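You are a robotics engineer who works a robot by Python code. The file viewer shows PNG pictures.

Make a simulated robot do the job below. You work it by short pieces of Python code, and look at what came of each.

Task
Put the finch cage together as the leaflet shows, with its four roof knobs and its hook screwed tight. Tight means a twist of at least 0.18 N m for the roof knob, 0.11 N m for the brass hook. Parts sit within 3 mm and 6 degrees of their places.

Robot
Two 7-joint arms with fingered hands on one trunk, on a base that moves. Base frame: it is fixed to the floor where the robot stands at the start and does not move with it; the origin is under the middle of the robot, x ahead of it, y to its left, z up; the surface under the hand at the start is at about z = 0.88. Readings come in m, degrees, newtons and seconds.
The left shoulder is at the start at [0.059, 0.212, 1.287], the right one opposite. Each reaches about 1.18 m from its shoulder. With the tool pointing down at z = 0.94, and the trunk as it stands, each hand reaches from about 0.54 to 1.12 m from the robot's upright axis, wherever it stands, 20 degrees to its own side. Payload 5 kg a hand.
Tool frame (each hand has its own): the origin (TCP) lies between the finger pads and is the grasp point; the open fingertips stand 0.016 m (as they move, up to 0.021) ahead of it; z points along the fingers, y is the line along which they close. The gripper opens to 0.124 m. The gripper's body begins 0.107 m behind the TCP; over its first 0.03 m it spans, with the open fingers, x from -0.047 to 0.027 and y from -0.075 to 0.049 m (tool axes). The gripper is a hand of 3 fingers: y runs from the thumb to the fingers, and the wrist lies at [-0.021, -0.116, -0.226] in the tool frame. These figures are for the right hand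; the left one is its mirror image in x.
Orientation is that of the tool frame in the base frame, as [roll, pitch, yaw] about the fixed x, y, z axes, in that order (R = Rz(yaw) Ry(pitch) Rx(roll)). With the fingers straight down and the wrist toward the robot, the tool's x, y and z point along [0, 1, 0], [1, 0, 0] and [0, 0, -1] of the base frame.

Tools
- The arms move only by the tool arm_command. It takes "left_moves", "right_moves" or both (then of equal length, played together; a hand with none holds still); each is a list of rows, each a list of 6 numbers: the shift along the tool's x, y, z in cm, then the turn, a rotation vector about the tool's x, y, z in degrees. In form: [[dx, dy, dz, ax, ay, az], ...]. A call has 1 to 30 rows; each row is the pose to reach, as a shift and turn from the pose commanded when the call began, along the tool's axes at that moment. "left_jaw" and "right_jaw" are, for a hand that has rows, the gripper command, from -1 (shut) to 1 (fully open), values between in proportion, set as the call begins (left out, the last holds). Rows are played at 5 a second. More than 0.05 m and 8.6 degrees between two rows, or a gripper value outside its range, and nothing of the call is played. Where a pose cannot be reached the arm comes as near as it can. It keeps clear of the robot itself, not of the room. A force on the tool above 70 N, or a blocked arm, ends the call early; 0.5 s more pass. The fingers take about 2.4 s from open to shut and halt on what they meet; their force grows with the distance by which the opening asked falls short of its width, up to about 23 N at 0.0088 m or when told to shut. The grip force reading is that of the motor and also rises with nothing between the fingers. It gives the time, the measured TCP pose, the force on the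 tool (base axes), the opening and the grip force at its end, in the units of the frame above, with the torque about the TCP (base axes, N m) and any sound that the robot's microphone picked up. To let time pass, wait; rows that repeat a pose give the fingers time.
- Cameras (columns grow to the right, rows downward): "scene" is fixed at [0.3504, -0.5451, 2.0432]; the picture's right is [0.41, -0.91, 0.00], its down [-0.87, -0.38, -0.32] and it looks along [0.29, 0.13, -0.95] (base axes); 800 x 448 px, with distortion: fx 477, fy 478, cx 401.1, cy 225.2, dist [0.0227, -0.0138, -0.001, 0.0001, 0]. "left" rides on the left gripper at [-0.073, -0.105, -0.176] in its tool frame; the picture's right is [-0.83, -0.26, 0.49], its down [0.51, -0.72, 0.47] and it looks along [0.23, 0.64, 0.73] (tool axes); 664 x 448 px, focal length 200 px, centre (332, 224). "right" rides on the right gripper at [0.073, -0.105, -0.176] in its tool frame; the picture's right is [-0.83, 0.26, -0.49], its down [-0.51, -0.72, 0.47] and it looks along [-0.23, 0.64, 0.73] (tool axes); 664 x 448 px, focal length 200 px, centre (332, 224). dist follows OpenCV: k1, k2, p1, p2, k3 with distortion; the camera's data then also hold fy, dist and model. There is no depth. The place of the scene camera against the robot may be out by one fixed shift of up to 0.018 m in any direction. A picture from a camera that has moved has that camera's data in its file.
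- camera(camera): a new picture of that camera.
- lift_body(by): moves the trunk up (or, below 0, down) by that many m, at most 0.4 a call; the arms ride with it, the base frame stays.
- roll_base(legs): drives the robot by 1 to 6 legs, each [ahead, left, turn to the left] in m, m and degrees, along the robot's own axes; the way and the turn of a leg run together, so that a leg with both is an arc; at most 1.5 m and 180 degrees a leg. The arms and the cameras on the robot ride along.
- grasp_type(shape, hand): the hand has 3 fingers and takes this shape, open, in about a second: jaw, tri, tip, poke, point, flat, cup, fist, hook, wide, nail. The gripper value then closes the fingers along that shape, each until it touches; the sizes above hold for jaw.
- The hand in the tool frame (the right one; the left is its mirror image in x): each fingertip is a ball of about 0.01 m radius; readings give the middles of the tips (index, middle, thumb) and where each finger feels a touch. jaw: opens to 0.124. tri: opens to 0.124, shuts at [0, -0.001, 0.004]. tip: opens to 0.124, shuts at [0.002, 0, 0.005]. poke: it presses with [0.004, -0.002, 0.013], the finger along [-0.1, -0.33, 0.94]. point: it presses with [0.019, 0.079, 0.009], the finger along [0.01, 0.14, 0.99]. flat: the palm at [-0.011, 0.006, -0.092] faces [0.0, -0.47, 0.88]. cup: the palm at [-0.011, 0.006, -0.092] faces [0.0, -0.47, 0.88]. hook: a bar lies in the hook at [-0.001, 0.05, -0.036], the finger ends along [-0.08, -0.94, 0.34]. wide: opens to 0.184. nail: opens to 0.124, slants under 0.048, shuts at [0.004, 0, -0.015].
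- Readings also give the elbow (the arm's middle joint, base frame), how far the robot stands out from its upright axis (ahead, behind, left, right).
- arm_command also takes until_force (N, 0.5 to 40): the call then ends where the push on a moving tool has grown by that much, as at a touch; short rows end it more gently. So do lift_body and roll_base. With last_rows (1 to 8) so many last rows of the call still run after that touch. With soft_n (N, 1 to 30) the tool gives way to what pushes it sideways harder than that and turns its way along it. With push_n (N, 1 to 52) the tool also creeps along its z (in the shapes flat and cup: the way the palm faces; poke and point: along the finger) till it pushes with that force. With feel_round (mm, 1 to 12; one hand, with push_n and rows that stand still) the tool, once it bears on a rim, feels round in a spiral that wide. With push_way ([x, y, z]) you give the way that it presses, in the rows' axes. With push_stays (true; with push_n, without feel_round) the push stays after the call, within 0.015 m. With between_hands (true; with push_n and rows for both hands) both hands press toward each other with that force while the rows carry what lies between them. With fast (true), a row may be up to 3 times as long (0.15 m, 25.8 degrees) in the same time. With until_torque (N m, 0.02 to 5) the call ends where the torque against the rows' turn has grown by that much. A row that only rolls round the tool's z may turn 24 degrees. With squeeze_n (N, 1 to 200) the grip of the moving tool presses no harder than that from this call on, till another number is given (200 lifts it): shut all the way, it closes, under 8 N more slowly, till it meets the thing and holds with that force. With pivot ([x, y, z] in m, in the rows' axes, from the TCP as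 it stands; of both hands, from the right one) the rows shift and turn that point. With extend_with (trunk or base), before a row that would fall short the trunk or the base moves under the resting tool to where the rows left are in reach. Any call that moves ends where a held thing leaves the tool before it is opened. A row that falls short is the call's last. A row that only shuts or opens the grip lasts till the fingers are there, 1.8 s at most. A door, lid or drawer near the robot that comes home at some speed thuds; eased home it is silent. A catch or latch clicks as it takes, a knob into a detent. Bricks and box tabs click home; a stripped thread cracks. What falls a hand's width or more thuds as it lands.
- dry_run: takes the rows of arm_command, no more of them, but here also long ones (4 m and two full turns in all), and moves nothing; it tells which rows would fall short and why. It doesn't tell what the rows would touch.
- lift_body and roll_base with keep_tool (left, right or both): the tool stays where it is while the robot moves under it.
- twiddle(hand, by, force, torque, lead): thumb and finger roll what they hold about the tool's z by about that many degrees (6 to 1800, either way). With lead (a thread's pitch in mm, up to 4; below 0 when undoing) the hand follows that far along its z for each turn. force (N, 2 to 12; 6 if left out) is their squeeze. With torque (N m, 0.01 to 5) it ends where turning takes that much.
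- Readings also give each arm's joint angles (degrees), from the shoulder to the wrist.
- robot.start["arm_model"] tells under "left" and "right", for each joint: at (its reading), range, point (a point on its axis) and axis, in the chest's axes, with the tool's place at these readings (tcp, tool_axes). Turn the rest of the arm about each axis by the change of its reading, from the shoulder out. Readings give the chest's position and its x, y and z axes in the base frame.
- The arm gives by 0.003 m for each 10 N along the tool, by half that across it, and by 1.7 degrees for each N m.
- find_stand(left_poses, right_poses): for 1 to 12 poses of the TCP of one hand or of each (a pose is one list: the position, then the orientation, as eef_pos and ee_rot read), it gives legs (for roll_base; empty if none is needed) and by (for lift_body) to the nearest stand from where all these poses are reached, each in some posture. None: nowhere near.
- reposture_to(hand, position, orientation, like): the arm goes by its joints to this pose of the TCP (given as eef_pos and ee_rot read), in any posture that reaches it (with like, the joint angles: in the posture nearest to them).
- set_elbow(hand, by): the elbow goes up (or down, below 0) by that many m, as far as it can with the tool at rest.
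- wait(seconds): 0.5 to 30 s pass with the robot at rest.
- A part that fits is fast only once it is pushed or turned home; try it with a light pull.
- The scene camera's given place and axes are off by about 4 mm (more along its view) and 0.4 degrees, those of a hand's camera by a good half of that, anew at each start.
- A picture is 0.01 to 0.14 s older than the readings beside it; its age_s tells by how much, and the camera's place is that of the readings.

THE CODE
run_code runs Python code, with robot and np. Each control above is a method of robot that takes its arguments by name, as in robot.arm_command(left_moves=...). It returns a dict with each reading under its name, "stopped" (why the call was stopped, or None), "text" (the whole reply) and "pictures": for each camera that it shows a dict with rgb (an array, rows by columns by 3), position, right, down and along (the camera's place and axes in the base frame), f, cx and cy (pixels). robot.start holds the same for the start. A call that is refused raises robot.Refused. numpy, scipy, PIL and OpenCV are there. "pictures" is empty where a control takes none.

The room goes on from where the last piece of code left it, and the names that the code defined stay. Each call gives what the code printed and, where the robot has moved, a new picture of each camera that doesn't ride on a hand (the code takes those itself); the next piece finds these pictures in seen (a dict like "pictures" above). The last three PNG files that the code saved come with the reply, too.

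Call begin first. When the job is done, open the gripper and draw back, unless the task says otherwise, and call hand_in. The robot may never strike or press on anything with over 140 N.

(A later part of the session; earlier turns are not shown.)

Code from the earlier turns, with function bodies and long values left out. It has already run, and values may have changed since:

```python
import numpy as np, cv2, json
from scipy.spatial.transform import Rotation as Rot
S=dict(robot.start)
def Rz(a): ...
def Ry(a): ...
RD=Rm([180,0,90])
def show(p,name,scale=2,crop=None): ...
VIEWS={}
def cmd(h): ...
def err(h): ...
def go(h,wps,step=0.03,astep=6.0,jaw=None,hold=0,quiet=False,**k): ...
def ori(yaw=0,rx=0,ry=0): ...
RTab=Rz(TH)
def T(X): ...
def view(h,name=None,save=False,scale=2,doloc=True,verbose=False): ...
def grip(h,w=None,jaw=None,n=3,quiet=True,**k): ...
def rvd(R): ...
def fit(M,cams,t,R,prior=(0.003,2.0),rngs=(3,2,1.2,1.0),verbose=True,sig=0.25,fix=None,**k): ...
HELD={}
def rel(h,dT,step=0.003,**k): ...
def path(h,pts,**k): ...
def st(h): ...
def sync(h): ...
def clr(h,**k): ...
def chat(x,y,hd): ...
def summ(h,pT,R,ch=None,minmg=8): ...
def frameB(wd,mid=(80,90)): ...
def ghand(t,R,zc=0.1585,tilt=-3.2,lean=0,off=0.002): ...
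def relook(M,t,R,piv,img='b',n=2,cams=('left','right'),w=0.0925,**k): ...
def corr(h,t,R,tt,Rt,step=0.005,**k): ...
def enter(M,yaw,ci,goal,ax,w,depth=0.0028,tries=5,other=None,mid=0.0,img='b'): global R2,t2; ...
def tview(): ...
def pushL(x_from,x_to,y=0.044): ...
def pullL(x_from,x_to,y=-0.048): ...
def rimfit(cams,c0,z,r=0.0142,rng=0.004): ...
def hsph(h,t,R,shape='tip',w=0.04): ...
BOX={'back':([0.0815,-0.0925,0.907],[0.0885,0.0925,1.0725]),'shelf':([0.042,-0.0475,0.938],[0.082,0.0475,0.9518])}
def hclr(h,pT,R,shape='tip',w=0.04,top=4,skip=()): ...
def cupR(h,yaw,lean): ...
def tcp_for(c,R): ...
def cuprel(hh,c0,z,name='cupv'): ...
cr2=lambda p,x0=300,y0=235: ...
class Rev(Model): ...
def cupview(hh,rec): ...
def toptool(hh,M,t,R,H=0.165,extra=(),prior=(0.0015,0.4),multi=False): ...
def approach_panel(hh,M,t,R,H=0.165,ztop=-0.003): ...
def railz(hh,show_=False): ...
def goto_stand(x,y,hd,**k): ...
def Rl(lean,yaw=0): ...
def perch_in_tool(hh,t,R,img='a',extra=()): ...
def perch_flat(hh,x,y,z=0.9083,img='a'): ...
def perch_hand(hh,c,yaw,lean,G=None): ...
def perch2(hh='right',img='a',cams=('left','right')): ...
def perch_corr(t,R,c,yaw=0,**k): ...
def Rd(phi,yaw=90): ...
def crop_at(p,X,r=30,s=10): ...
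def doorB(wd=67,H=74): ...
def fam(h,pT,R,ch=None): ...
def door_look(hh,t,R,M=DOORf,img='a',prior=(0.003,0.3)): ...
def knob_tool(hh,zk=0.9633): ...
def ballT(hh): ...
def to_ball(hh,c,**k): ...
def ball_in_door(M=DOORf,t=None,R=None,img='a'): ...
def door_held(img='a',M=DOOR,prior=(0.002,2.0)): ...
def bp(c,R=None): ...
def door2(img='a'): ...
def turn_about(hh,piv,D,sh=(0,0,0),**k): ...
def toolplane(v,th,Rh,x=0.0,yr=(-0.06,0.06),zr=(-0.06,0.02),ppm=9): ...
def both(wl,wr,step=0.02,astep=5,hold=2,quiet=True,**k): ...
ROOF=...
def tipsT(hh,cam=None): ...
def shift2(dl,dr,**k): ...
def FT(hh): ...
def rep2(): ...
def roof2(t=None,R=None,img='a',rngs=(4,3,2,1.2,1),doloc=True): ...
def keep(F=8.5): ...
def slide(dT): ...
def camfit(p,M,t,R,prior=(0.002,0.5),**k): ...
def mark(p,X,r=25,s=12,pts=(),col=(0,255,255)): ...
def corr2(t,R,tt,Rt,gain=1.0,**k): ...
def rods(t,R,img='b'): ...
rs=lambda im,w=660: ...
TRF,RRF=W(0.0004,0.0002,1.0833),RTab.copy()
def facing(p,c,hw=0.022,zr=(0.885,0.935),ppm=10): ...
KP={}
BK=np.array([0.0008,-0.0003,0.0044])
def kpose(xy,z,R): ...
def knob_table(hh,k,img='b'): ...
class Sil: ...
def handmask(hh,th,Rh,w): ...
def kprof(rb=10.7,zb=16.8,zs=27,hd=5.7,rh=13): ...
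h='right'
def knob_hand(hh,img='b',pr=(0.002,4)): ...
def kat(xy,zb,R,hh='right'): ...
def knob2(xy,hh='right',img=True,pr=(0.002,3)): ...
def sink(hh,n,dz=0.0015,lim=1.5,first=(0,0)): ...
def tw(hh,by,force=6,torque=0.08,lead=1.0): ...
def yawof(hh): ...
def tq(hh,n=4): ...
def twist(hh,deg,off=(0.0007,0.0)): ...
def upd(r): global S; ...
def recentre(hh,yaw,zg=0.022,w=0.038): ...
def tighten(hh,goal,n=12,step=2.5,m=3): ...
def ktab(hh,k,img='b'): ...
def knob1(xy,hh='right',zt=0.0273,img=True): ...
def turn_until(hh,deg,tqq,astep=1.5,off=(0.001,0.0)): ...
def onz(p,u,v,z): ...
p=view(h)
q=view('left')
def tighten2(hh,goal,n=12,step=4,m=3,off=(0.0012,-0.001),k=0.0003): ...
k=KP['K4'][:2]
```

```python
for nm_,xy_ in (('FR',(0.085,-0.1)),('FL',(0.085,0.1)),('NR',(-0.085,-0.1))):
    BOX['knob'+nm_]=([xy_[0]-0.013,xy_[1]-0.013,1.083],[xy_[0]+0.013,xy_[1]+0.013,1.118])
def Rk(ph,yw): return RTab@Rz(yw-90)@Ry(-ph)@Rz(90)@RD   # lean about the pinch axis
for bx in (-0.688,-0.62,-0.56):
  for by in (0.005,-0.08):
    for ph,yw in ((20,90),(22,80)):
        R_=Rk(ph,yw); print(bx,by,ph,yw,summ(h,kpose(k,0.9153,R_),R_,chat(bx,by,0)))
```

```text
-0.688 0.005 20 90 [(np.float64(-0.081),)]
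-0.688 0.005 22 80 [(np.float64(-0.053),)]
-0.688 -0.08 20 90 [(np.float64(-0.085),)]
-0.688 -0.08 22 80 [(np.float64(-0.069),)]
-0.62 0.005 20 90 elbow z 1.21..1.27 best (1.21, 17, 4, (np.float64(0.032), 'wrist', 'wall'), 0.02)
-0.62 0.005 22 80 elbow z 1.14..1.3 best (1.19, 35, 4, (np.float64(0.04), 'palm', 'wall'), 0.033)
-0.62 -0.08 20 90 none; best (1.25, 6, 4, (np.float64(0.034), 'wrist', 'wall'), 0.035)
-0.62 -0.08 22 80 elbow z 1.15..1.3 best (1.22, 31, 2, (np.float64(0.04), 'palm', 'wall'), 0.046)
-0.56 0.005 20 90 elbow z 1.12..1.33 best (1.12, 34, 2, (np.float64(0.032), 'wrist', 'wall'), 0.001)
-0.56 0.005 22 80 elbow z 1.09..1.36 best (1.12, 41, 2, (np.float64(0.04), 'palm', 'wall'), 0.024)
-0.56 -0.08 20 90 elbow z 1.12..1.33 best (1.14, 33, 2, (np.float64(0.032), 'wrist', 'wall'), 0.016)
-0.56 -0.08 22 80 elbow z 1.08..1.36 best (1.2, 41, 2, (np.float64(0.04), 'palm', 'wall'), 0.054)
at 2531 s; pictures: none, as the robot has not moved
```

```python
goto_stand(-0.58,0.005,0.4); clr('left'); clr('right')
Rg=Rk(22,80)
pa=kpose(k+[-0.06,-0.02],1.10,Rg)
r=path(h,[((0.12,-0.16,1.19),Rk(12,65)),((0.22,-0.13,1.16),Rg)],step=0.025,astep=4); st(h); clr(h)
```

```text
[[0.1083, -0.0016, 0]]
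roll None [0.0006, -0.01, -18.2] [-0.5802  0.0061  0.    ] 0.27837892670247655 [0.0769 0.1659 1.2494] [ 0.0242 -0.1038  1.1785]
  clear left [(0.216, 'fore', 'leaflet'), (0.23, 'palm', 'postFL'), (0.234, 'wrist', 'leaflet')] camself 0.082
  clear right [(0.157, 'palm', 'postFR'), (0.167, 'palm', 'roof'), (0.178, 'palm', 'sideR')] camself 0.13
right [ 0.2206 -0.1271  1.1604] elbow [-0.2  -0.51  1.44] [108.3, 43.5, -105.5, 88.6, 107.9, -40.5, -48.7] w 0.0415
  clear right [(np.float64(0.15), 'palm', 'wall'), (0.162, 'palm', 'postFR'), (0.164, 'palm', 'roof')] camself 0.063
at 2537 s; pictures: scene
```

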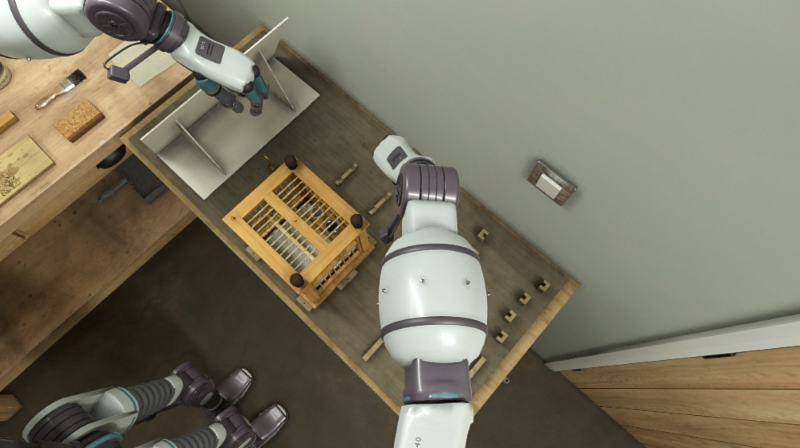

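```python
pA=np.array([0.295,-0.085,1.08]); pB=kpose(k+[-0.008,0],0.975,Rg)
for q_ in (pA,(pA+pB)/2,pB,kpose(k,0.9153,Rg)): print(q_.round(3),hclr(h,q_,Rg,'tip',0.04,top=3))
r=path(h,[(pA,Rg)],step=0.02,until_force=6); st(h); clr(h)
r=path(h,[(pB,Rg)],step=0.015,until_force=5); st(h); clr(h); print(err(h))
e,e2=ktab(h,k); p=view(h,'k4'); show(p,'a',2)
```

```text
[ 0.295 -0.085  1.08 ] [(0.0629, 'middle', 'wall'), (0.0656, 'index', 'wall'), (0.0744, 'thumb', 'wall')]
[ 0.309 -0.078  1.03 ] [(0.0488, 'middle', 'wall'), (0.0515, 'index', 'wall'), (0.0603, 'thumb', 'wall')]
[ 0.323 -0.071  0.979] [(0.0346, 'middle', 'wall'), (0.0374, 'index', 'wall'), (0.0461, 'thumb', 'wall')]
[ 0.331 -0.071  0.92 ] [(0.0266, 'middle', 'wall'), (0.0294, 'index', 'wall'), (0.0381, 'thumb', 'wall')]
right [ 0.2982 -0.0851  1.0817] elbow [-0.15 -0.43  1.38] [99.3, 32.3, -103.0, 71.3, 111.4, -38.6, -57.7] w 0.0415
  clear right [(np.float64(0.074), 'palm', 'wall'), (np.float64(0.088), 'wrist', 'wall'), (np.float64(0.114), 'fore1', 'wall')] camself 0.062
right [ 0.3244 -0.072   0.9813] elbow [-0.13 -0.39  1.31] [90.9, 26.6, -101.3, 60.6, 113.5, -35.6, -66.0] w 0.0415
  clear right [(np.float64(0.048), 'palm', 'wall'), (0.054, 'cam', 'roof'), (np.float64(0.062), 'wrist', 'wall')] camself 0.065
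(array([ 0.8, -0.9,  1.9]), array([ 0.12, -0.18, -0.05]))
  knob [ 0.3318 -0.0721  0.8933] cam err [  8.1  -1.1 -84. ] read err [  6.9   0.6 -83.6] 2 162
at 2547 s; pictures: scene, b.png, a.png
```

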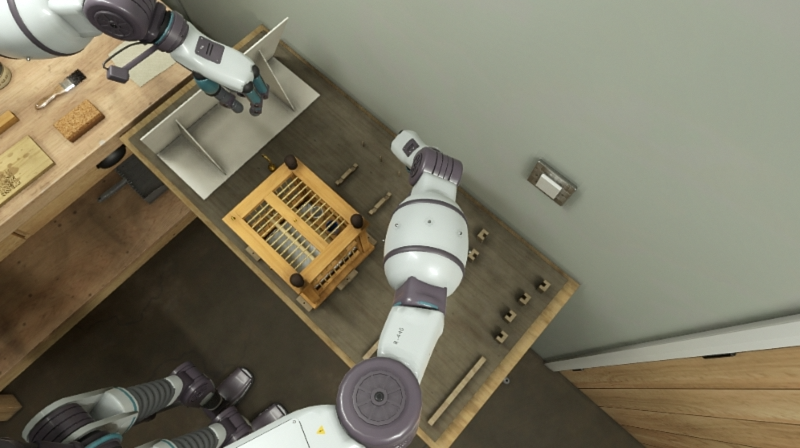

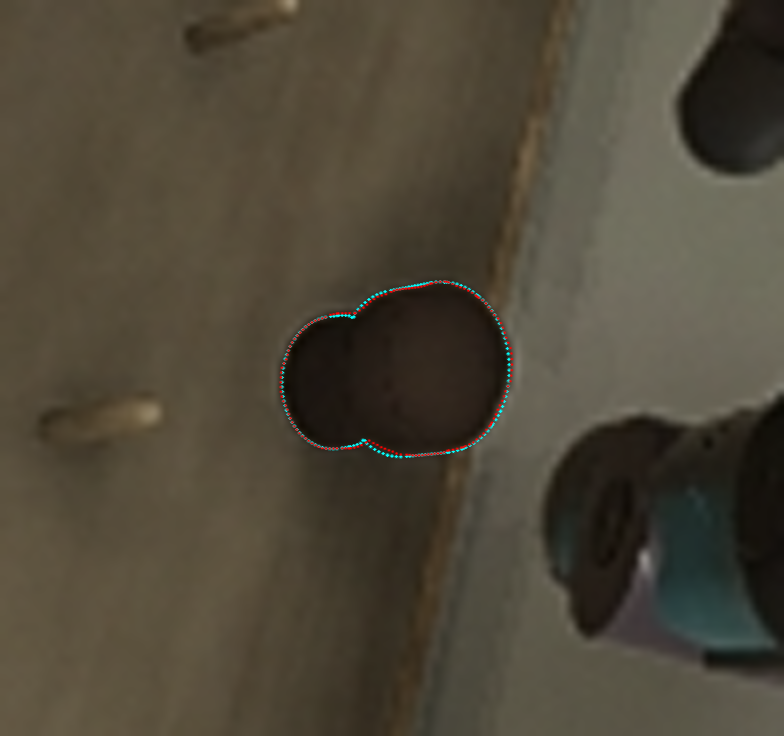

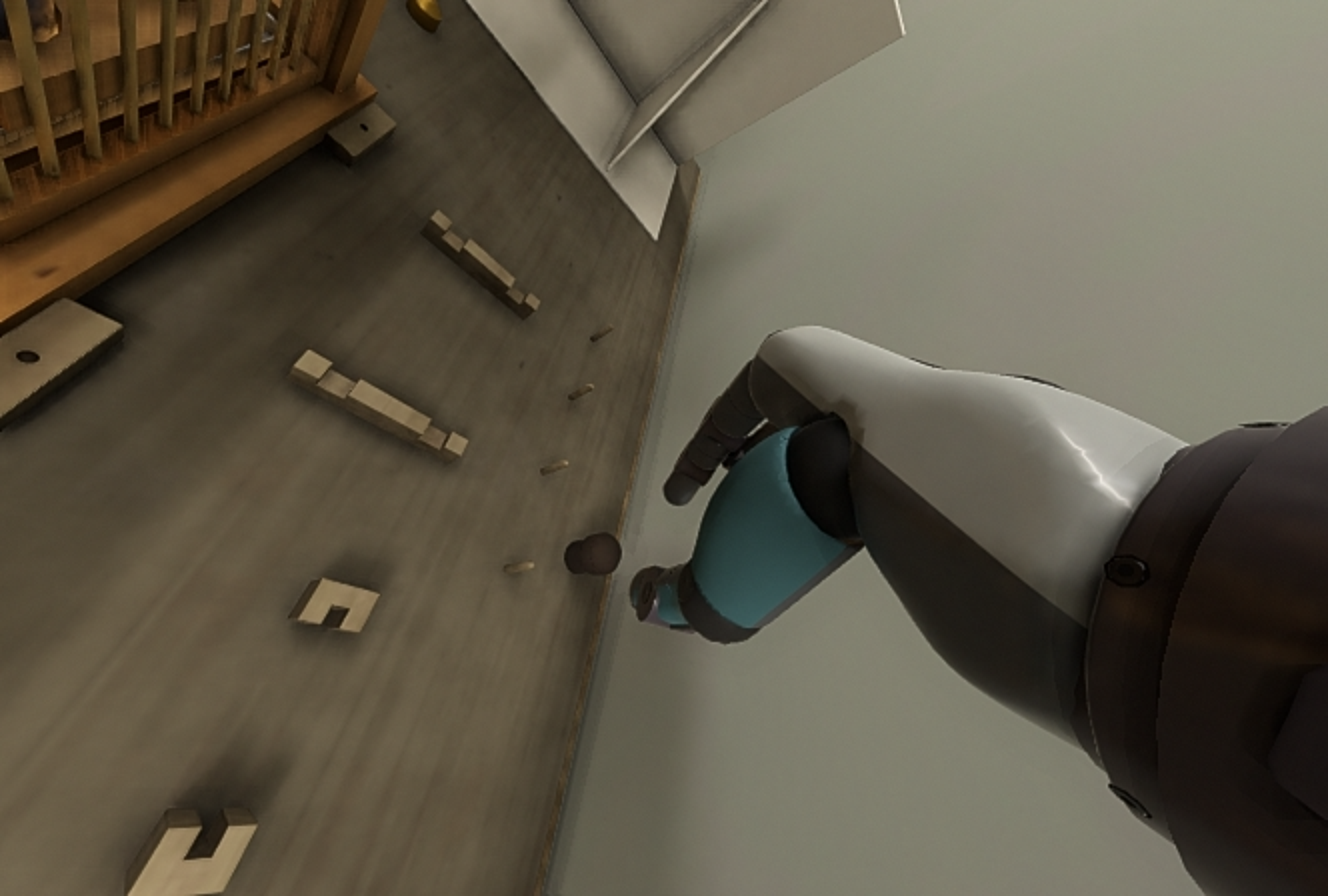

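```python
print(onz(p,508/2,568/2,0.8933),onz(p,543/2,470/2,0.8933))
rel(h,(e[0],e[1],e[2]+0.022+0.022),step=0.005,quiet=True,hold=3,until_force=4); e,e2=ktab(h,k,None); clr(h)
rel(h,(e[0],e[1],e[2]+0.022),step=0.004,quiet=True,hold=3,until_force=3); print(FT(h)); e,e2=ktab(h,k); clr(h)
```

```text
[ 0.287  -0.0944  0.8933] [ 0.2862 -0.0292  0.8933]
  knob [ 0.333  -0.0711  0.8901] cam err [  0.4   0.9 -45.3] read err [ -1.7   2.  -41.7] None 178
  clear right [(np.float64(0.039), 'palm', 'wall'), (0.053, 'cam', 'roof'), (np.float64(0.053), 'wrist', 'wall')] camself 0.064
[ 0.16 -0.18  0.28]
  knob [ 0.3323 -0.0717  0.8933] cam err [ -2.2  -1.  -19.7] read err [ -2.1   0.3 -20.6] None 126
  clear right [(np.float64(0.038), 'palm', 'wall'), (np.float64(0.052), 'wrist', 'wall'), (0.057, 'cam', 'roof')] camself 0.065
at 2551 s; pictures: scene, b.png
```

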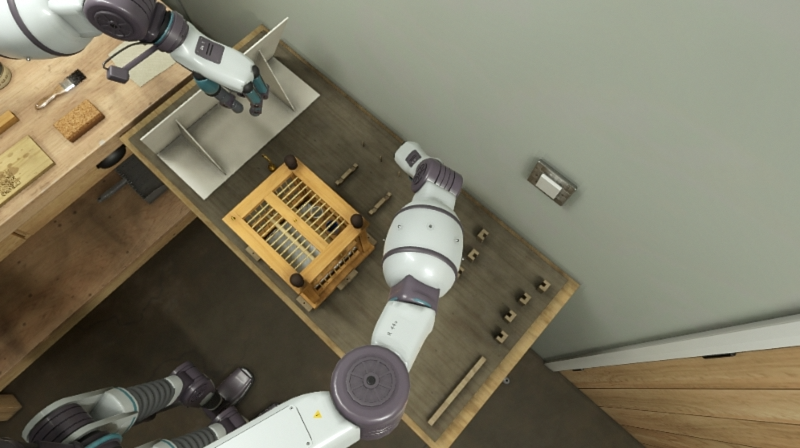

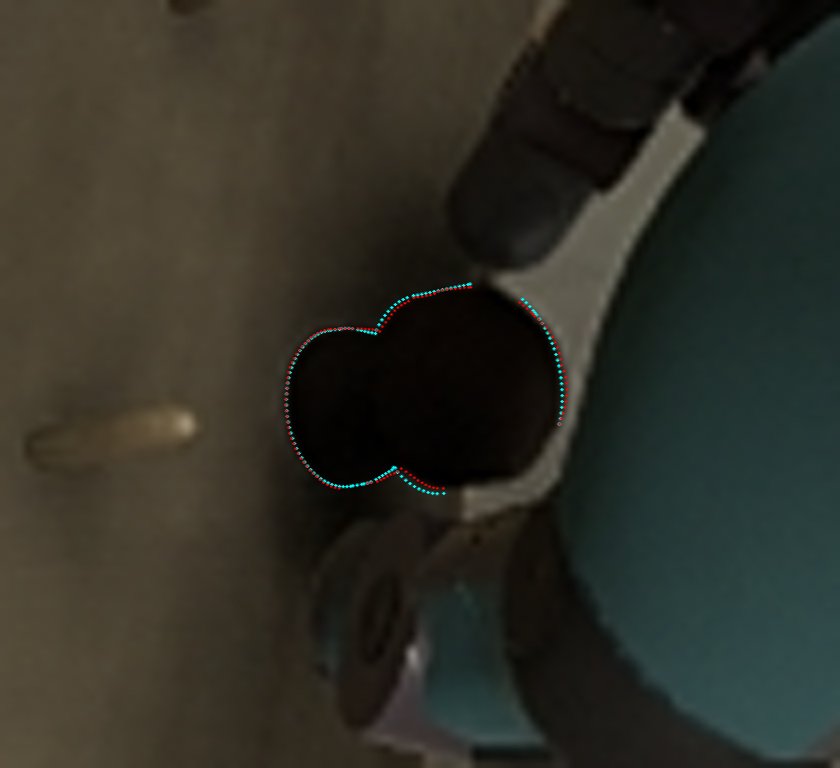

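```python
rel(h,(-0.0012,-0.0007,0.0012),quiet=True,hold=3); e,e2=ktab(h,k,None)
r=grip(h,jaw=-1,n=8,squeeze_n=7); print(S['right_touch'],S['right_gripper_width'],S['right_grip_force'])
th,Rh=cmd(h); Gr=Rg.T@RTab
HELD[h]=(BK+np.array([0,0.0003,0])+Gr@np.array([0,0,-0.022]),Gr); print(HELD[h])
G0,p=knob_hand(h,None)
r=rel(h,(0,0,0.012),step=0.003,quiet=True,hold=2); print(S['right_touch'],FT(h),S['right_gripper_width'])
G1,p=knob_hand(h,'b')
```

```text
knob [ 0.3308 -0.0714  0.8933] cam err [ -0.6   0.4 -21.6] read err [ -0.8   0.7 -20.1] None 130
[[0.0021, 0.0131, 0.0046], None, [0.0007, -0.0131, 0.0024]] 0.0241 6.7
(array([ 0.009 , -0.    ,  0.0248]), array([[-0.9131,  0.161 , -0.3746],
       [ 0.1736,  0.9848,  0.    ],
       [ 0.3689, -0.065 , -0.9272]]))
  fit n [79] med 0.06 d [-6.4 -3.   5.7] [ 0.75  1.52 -1.31] sd [1.   0.5  1.06] [1.01 1.27 2.95]
  base in tool [12.3 -4.1 17.3] axis in tool [-0.401 -0.009 -0.916] T [ 0.325  -0.0745  0.8987]
[[0.0028, 0.0134, 0.0053], None, [0.0015, -0.0131, 0.0033]] [-0.28 -0.08  0.11] 0.0241
  fit n [80] med 0.08 d [-6.9 -3.3  6.1] [1.18 1.67 0.35] sd [0.91 0.49 0.98] [0.93 1.04 2.38]
  base in tool [12.5 -4.4 16.8] axis in tool [-0.404 -0.015 -0.914] T [ 0.326  -0.0761  0.9114]
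at 2556 s; pictures: scene, b.png
```

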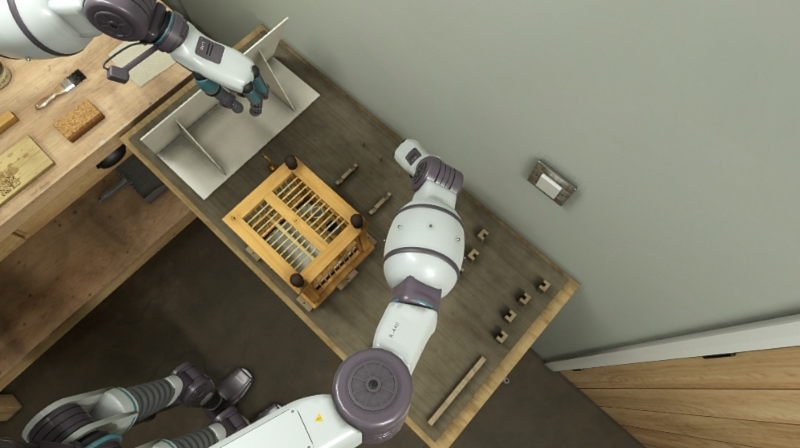

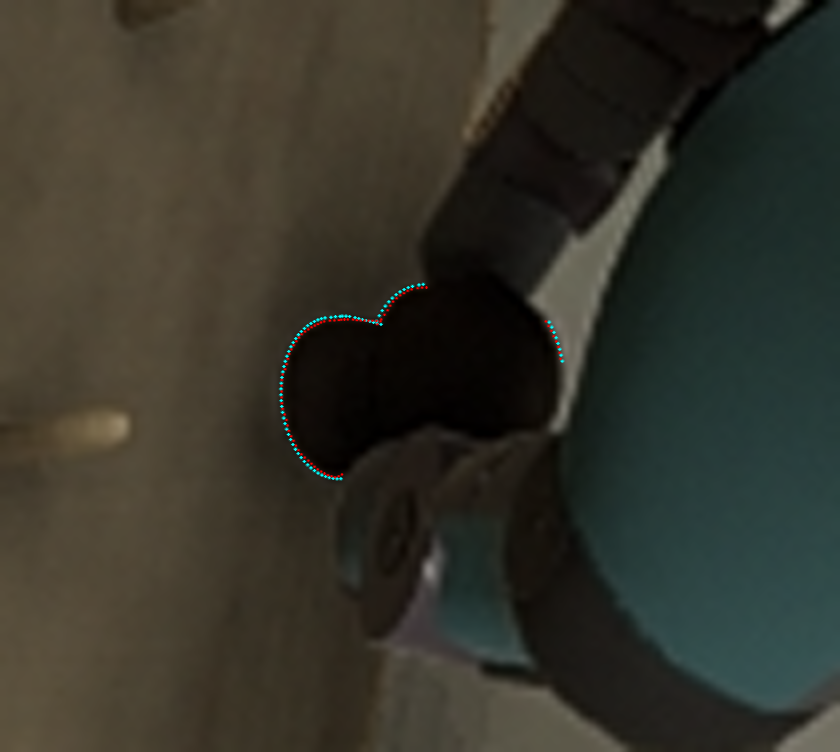

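```python
r=path(h,[(pB,Rg)],step=0.01); r=path(h,[(pA,Rg),((0.22,-0.13,1.18),Rg)],step=0.015); print(S['right_touch'],S['right_gripper_width'])
goto_stand(-0.688,0.005,0.4); print(S['right_touch'],S['right_gripper_width'])
Rp=Rk(22,50)
r=path(h,[((0.03,-0.08,1.17),Rp)],step=0.015,astep=2.5); st(h)
r=path('left',[((0.05,0.17,1.22),ori(-60)),((0.08,0.16,1.17),ori(-65))],step=0.02,astep=4); st('left')
t,R,G=knob2(np.array([0.03,-0.08])); show(VIEWS['kq'],'a',2)
```

```text
[[0.0015, 0.0126, 0.0051], None, [0.0009, -0.0128, 0.003]] 0.0241
[[-0.1077, -0.0006, 0]]
roll None [-0.1045, 0.0205, -18.2] [-0.6896  0.0017  0.    ] 0.27837892670247655 [-0.0315  0.1665  1.2476] [ 0.1085 -0.129   1.1778]
[[0.0024, 0.0131, 0.0047], None, [0.0007, -0.0128, 0.0027]] 0.0241
right [ 0.0314 -0.0794  1.1707] elbow [-0.31 -0.5   1.5 ] [118.8, 40.9, -115.4, 109.0, 64.5, -45.9, 25.5] w 0.0241
left [0.0798 0.1606 1.1724] elbow [-0.31  0.53  1.36] [93.9, 43.4, -81.3, 83.0, 103.8, -62.9, -29.5] w 0.0119
  fit n [74, 106] med 0.13 d [-0.7 -0.1 -0.5] [-0.68  4.15  0.02] sd [0.11 0.09 0.1 ] [0.48 0.41 2.95]
  base in tool [ 9.8 -0.2 25. ] axis in tool [-0.438  0.024 -0.899] base T [ 0.0318 -0.0799  1.1446] err mm [1.8 0.1] tilt deg [ 3.8 -1.5] tcp cam-read [ 0.1 -0.6  1. ]
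at 2570 s; pictures: scene, b.png, a.png
```

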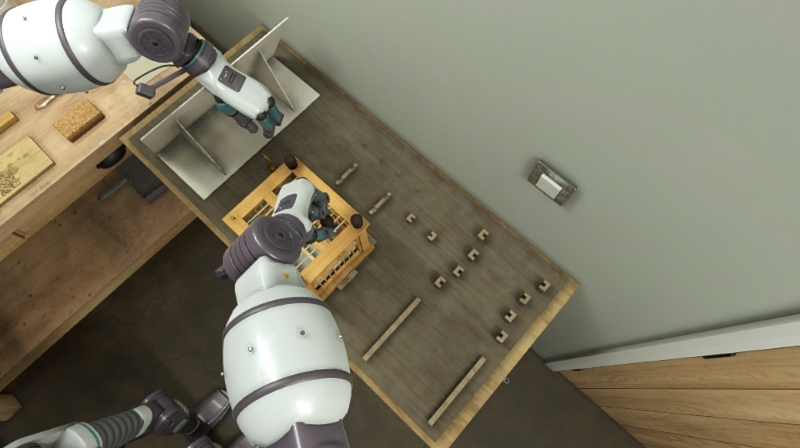

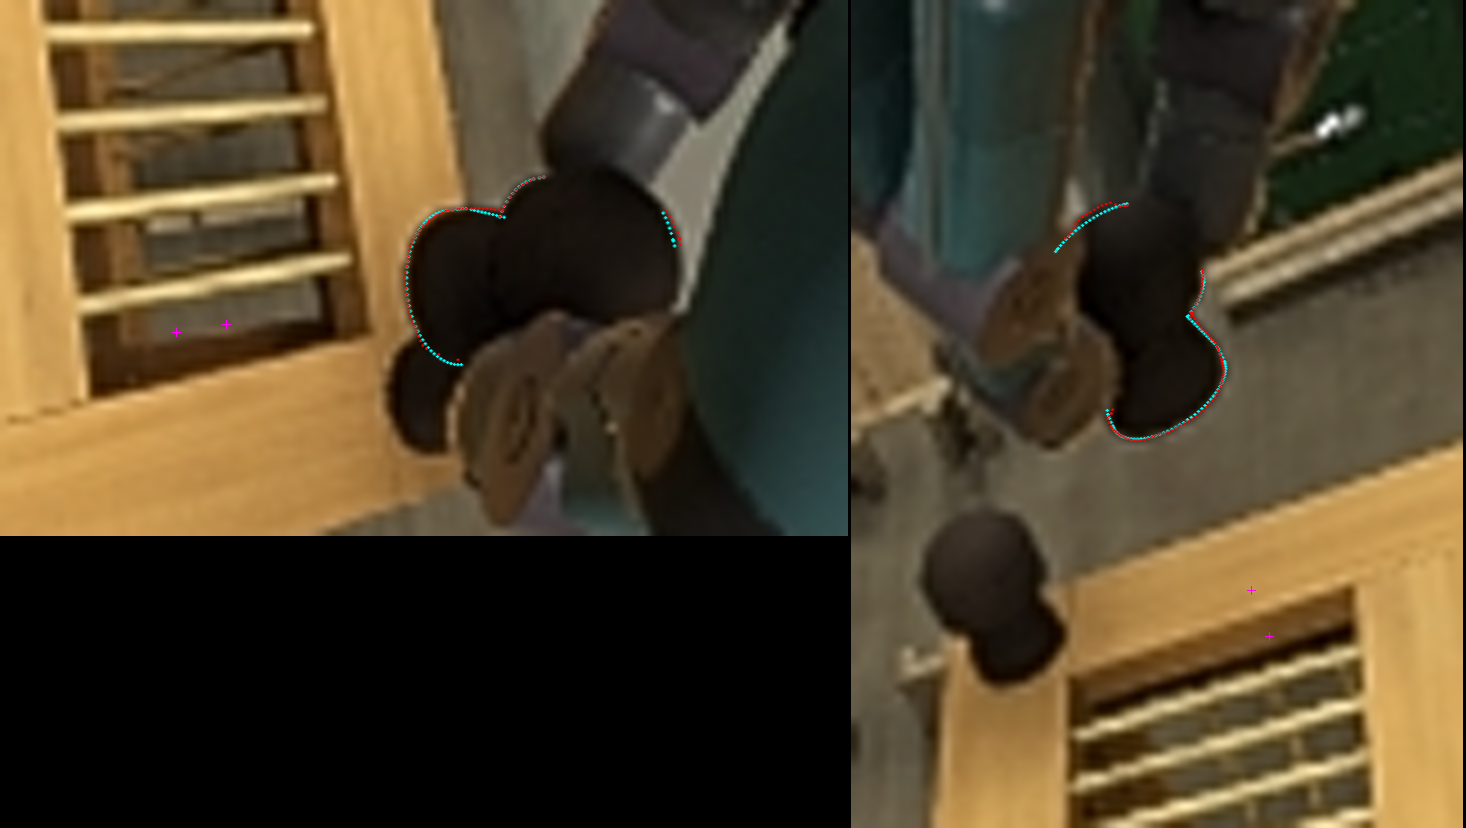

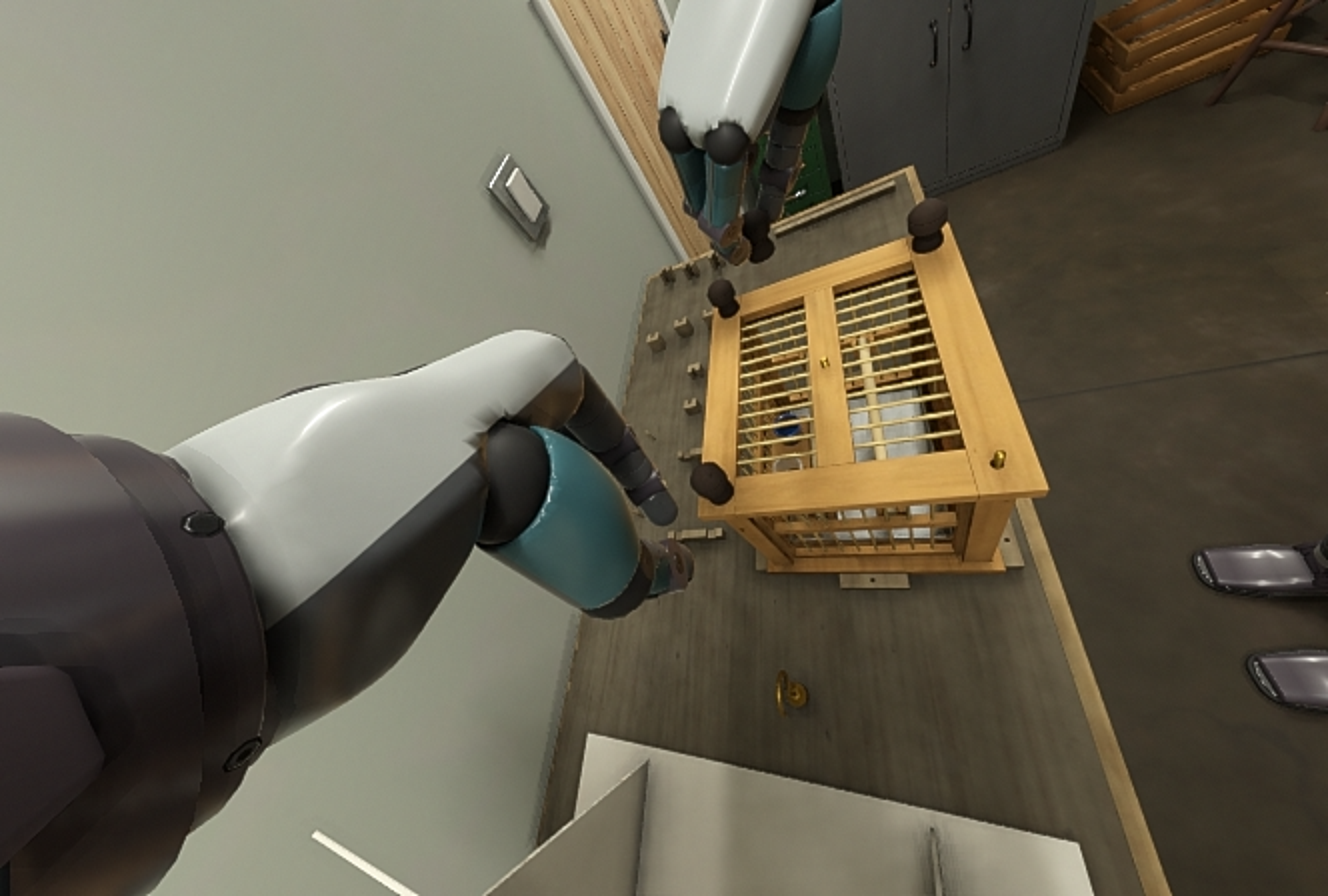

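```python
HELD[h]=(G[0],Rk(24,90).T@RTab)
r=path('left',[((0.12,0.20,1.20),ori(-75))],step=0.02,astep=4); st('left'); clr('left')
XY=np.array([-0.0853,0.0998]); Rp=Rk(24,68)
r=path(h,[(kat(XY,1.14,Rp),Rp)],step=0.015,astep=2.5)
r=path(h,[(kat(XY,1.115,Rp),Rp)],step=0.008,astep=3,hold=3); st(h); print(err(h),S['right_touch'])
t,R,G=knob2(XY); show(VIEWS['kp'],'a',2)
```

```text
left [0.1189 0.1994 1.1998] elbow [-0.29  0.49  1.36] [94.4, 39.1, -77.1, 68.4, 111.0, -73.6, -48.4] w 0.0119
  clear left [(0.168, 'fore', 'leaflet'), (0.175, 'wrist', 'leaflet'), (0.177, 'palm', 'leaflet')] camself 0.012
right [-0.0864  0.1001  1.1414] elbow [-0.25 -0.39  1.5 ] [115.6, 27.5, -111.9, 118.2, 55.0, -47.3, 34.0] w 0.024
(array([-0.1, -0.3, -0.4]), array([ 0.07,  0.08, -0.22])) [[0.0024, 0.0134, 0.0048], None, [-0.0002, -0.0129, 0.0024]]
  fit n [70, 70] med 0.13 d [ 1.6  1.6 -1.3] [ 1.56 -3.07  0.45] sd [0.1  0.15 0.13] [0.63 0.31 1.35]
  base in tool [ 8.9  1.4 26.9] axis in tool [-0.357 -0.027 -0.934] base T [-0.0849  0.0997  1.1161] err mm [ 0.4 -0.1] tilt deg [-3.1 -0.8] tcp cam-read [-1.5 -0.9  2.9]
at 2577 s; pictures: scene, b.png, a.png
```

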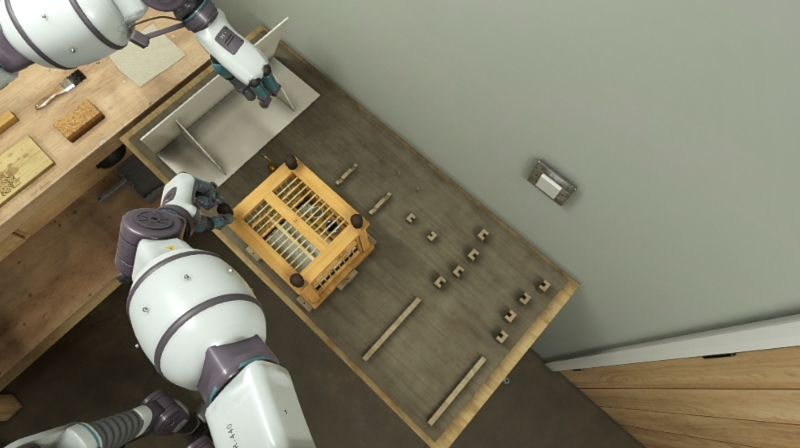

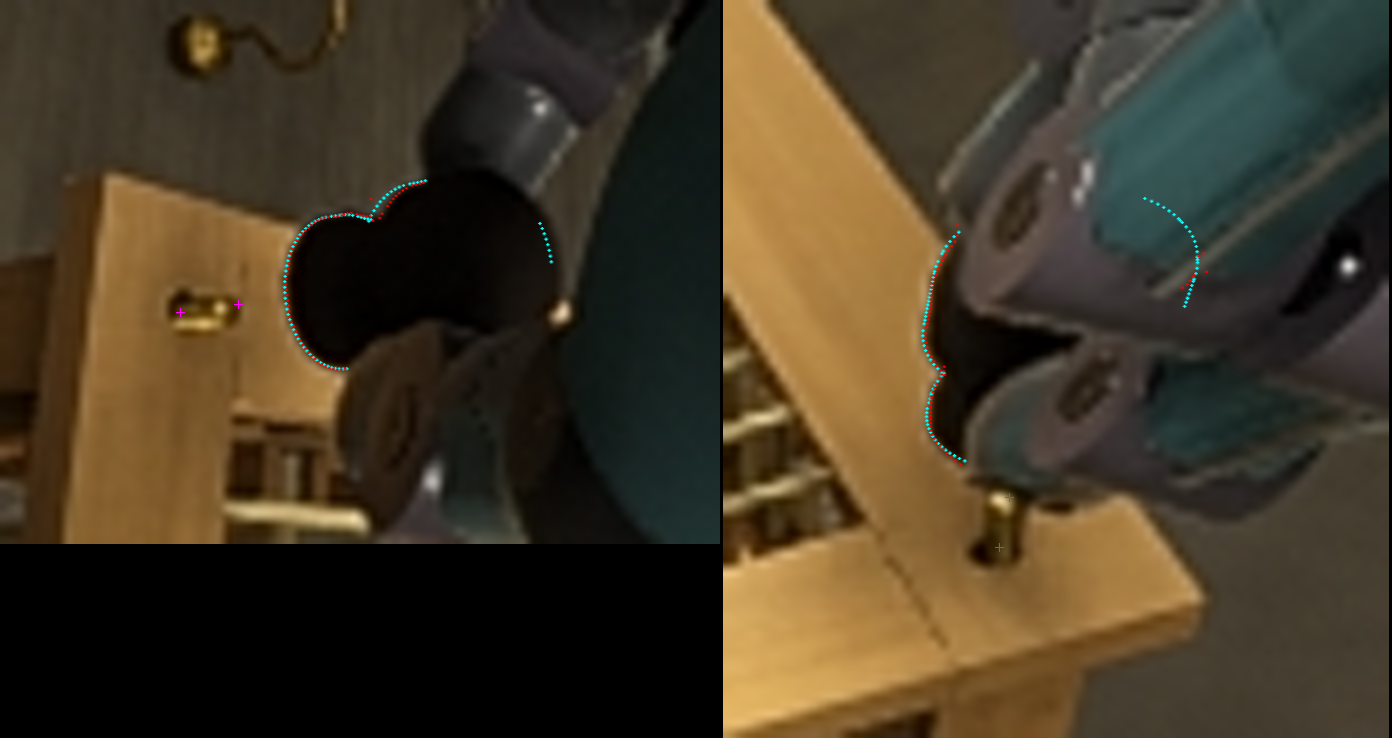

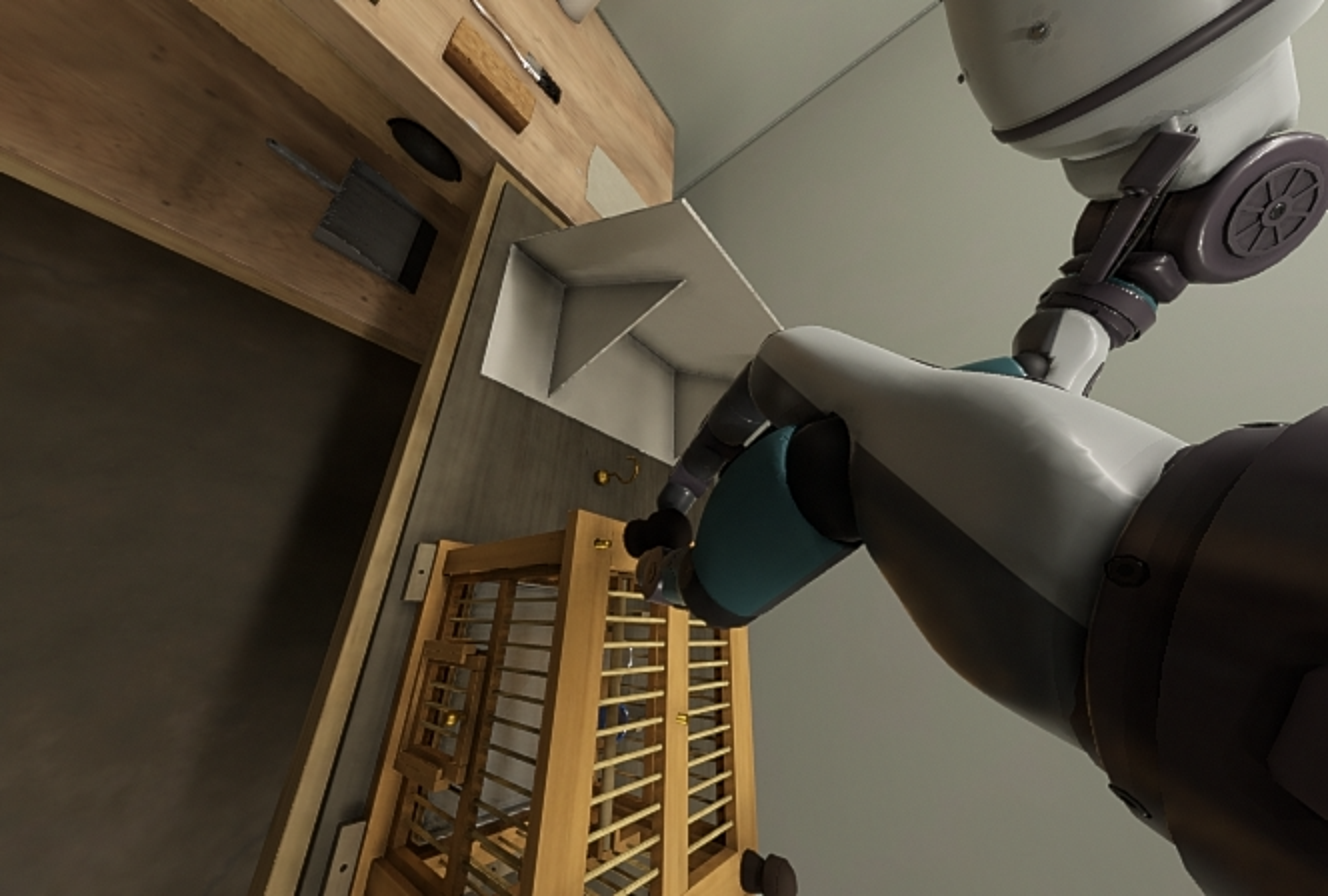

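```python
XY=np.array([-0.0857,0.0995])
HELD[h]=(np.array([0.0094,0.0005,0.0258]),HELD[h][1])
rel(h,(-0.0003,-0.0001,1.0995-1.1168),step=0.004,quiet=True,hold=3); print(FT(h))
t,R,G=knob2(XY)
```

```text
[-0.02 -0.19 -0.35]
  fit n [71, 77] med 0.12 d [ 1.7  1.4 -1.6] [ 1.72 -3.53  1.38] sd [0.08 0.12 0.12] [0.57 0.3  1.92]
  base in tool [ 8.5  1.9 28. ] axis in tool [-0.35  -0.031 -0.936] base T [-0.0843  0.0993  1.0982] err mm [ 1.4 -0.2] tilt deg [-3.5 -0.8] tcp cam-read [-1.9 -2.5  1.9]
at 2578 s; pictures: scene, b.png
```

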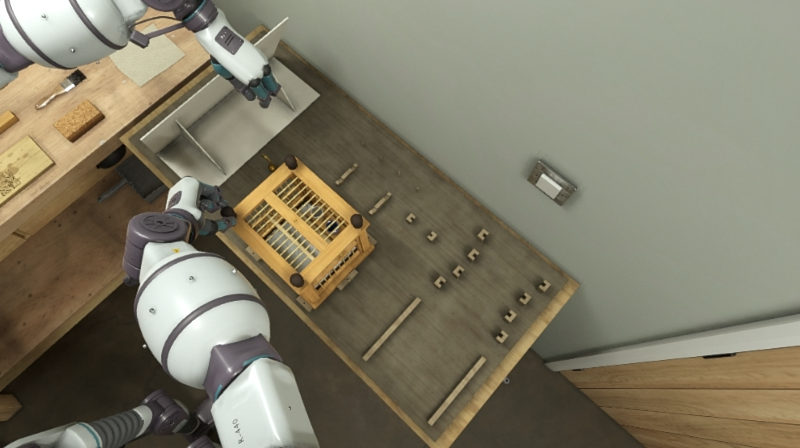

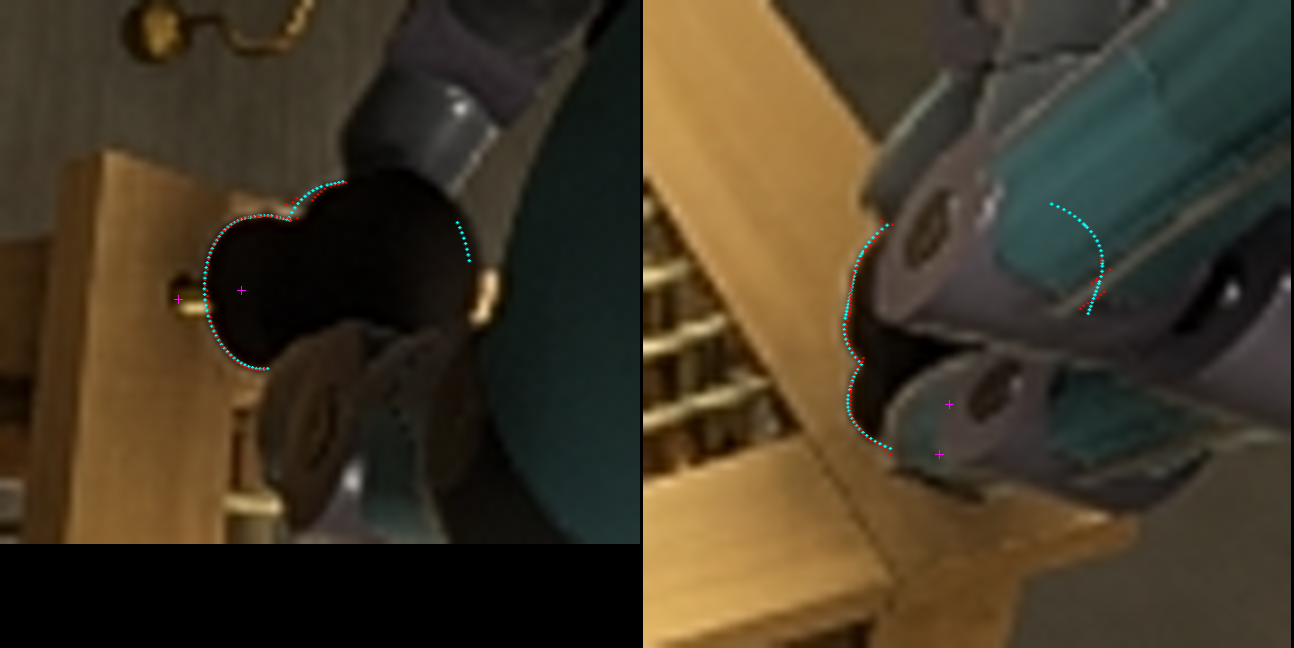

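```python
sink(h,8,first=(-0.0004,0.0),lim=1.2)
t,R,G=knob2(XY)
```

```text
0 [-0.087   0.1004  1.123 ] [-0.0847  0.1008  1.1241] [ 0.09  0.28 -0.07] 0.024
1 [-0.087   0.1004  1.1215] [-0.0864  0.1003  1.1205] [ 0.26 -0.04  0.09] 0.024
2 [-0.087   0.1004  1.12  ] [-0.0851  0.1004  1.1191] [ 0.21  0.33 -0.38] 0.024
3 [-0.087   0.1004  1.1185] [-0.0868  0.1005  1.1186] [ 0.03  0.02 -0.04] 0.024
4 [-0.087   0.1004  1.117 ] [-0.0849  0.0997  1.1169] [ 0.11  0.17 -0.58] 0.0234
5 [-0.087   0.1004  1.1155] [-0.0852  0.1024  1.1151] [ 0.09 -0.27 -0.27] 0.0234
6 [-0.087   0.1004  1.114 ] [-0.085   0.0994  1.1123] [-0.17 -0.87 -1.12] 0.0231
7 [-0.087   0.1004  1.1125] [-0.0859  0.1001  1.112 ] [ 0.59 -1.64  0.75] 0.0231
  fit n [69, 73] med 0.13 d [ 0.6  0.9 -0.3] [ 2.62 -1.67 -0.14] sd [0.08 0.15 0.1 ] [0.74 0.28 2.96]
  base in tool [ 9.   1.4 26.3] axis in tool [-0.38  -0.046 -0.924] base T [-0.0851  0.0998  1.0864] err mm [0.6 0.3] tilt deg [-2.2 -2.1] tcp cam-read [-1.8 -0.8  2.1]
at 2585 s; pictures: scene, b.png
```

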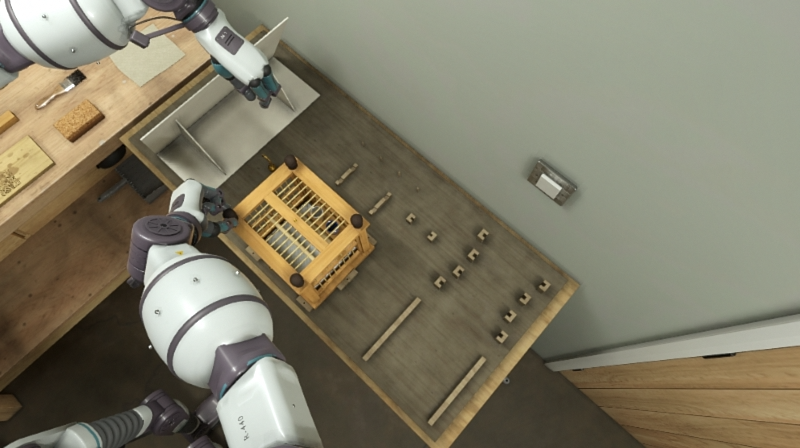

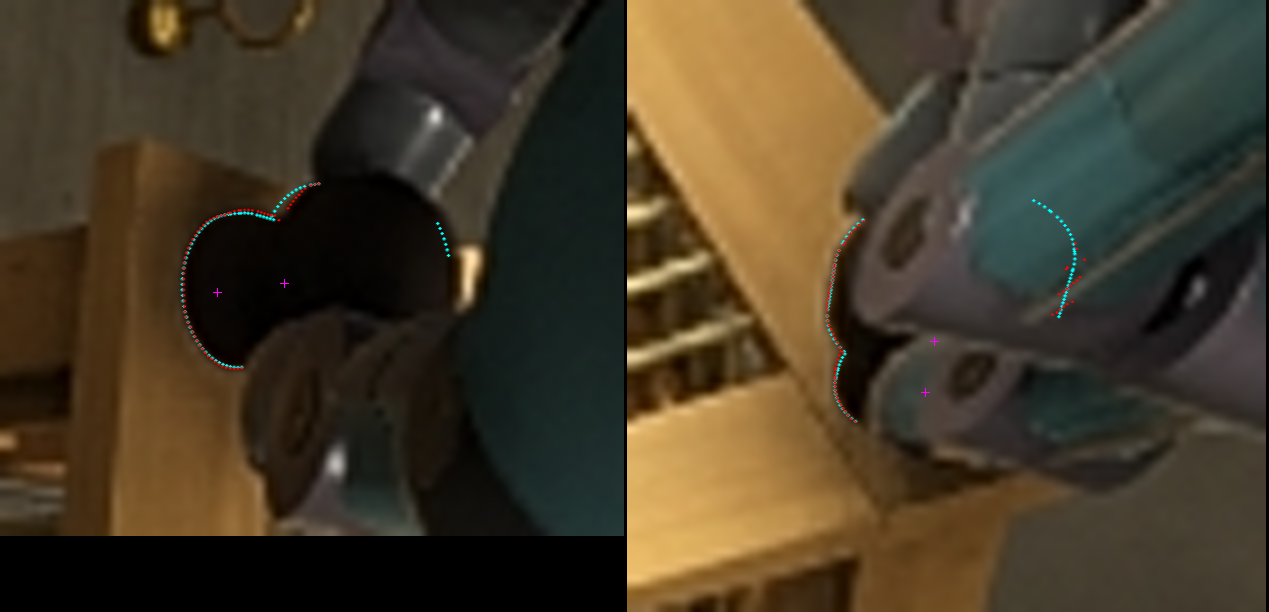

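```python
rel(h,(0.0001,-0.0004,-0.0005),quiet=True,hold=3); print(FT(h))
grip(h,0.04,n=5,squeeze_n=200); sync(h); print(FT(h))
tc,Rc=cmd(h); c=tc+Rc@BK; Rn=Rl(0,45)
go(h,[(c-Rn@BK,Rn)],step=0.003,astep=3,hold=3,quiet=True); print(FT(h)); st(h)
HELD[h]=(np.array([0.0008,0.0,0.0265]),np.diag([1.,-1,-1]))
t,R,G=knob2(XY)
```

```text
[ 0.5  -0.83  0.66]
[-0.03 -0.18  0.28]
[0.22 0.09 0.18]
right [-0.0846  0.0984  1.1111] elbow [-0.25 -0.41  1.45] [109.0, 30.1, -107.6, 112.8, 65.4, -47.6, 50.0] w 0.0391
  fit n [91, 60] med 0.08 d [1.1 0.5 1.3] [ 0.32 -1.34  8.32] sd [0.1  0.13 0.14] [0.47 0.22 1.89]
  base in tool [ 1.9 -0.5 25.2] axis in tool [-0.023  0.007 -1.   ] base T [-0.0861  0.0994  1.0873] err mm [-0.4 -0.1] tilt deg [ 0.9 -0.5] tcp cam-read [0.1 0.1 1.3]
at 2591 s; pictures: scene, b.png
```

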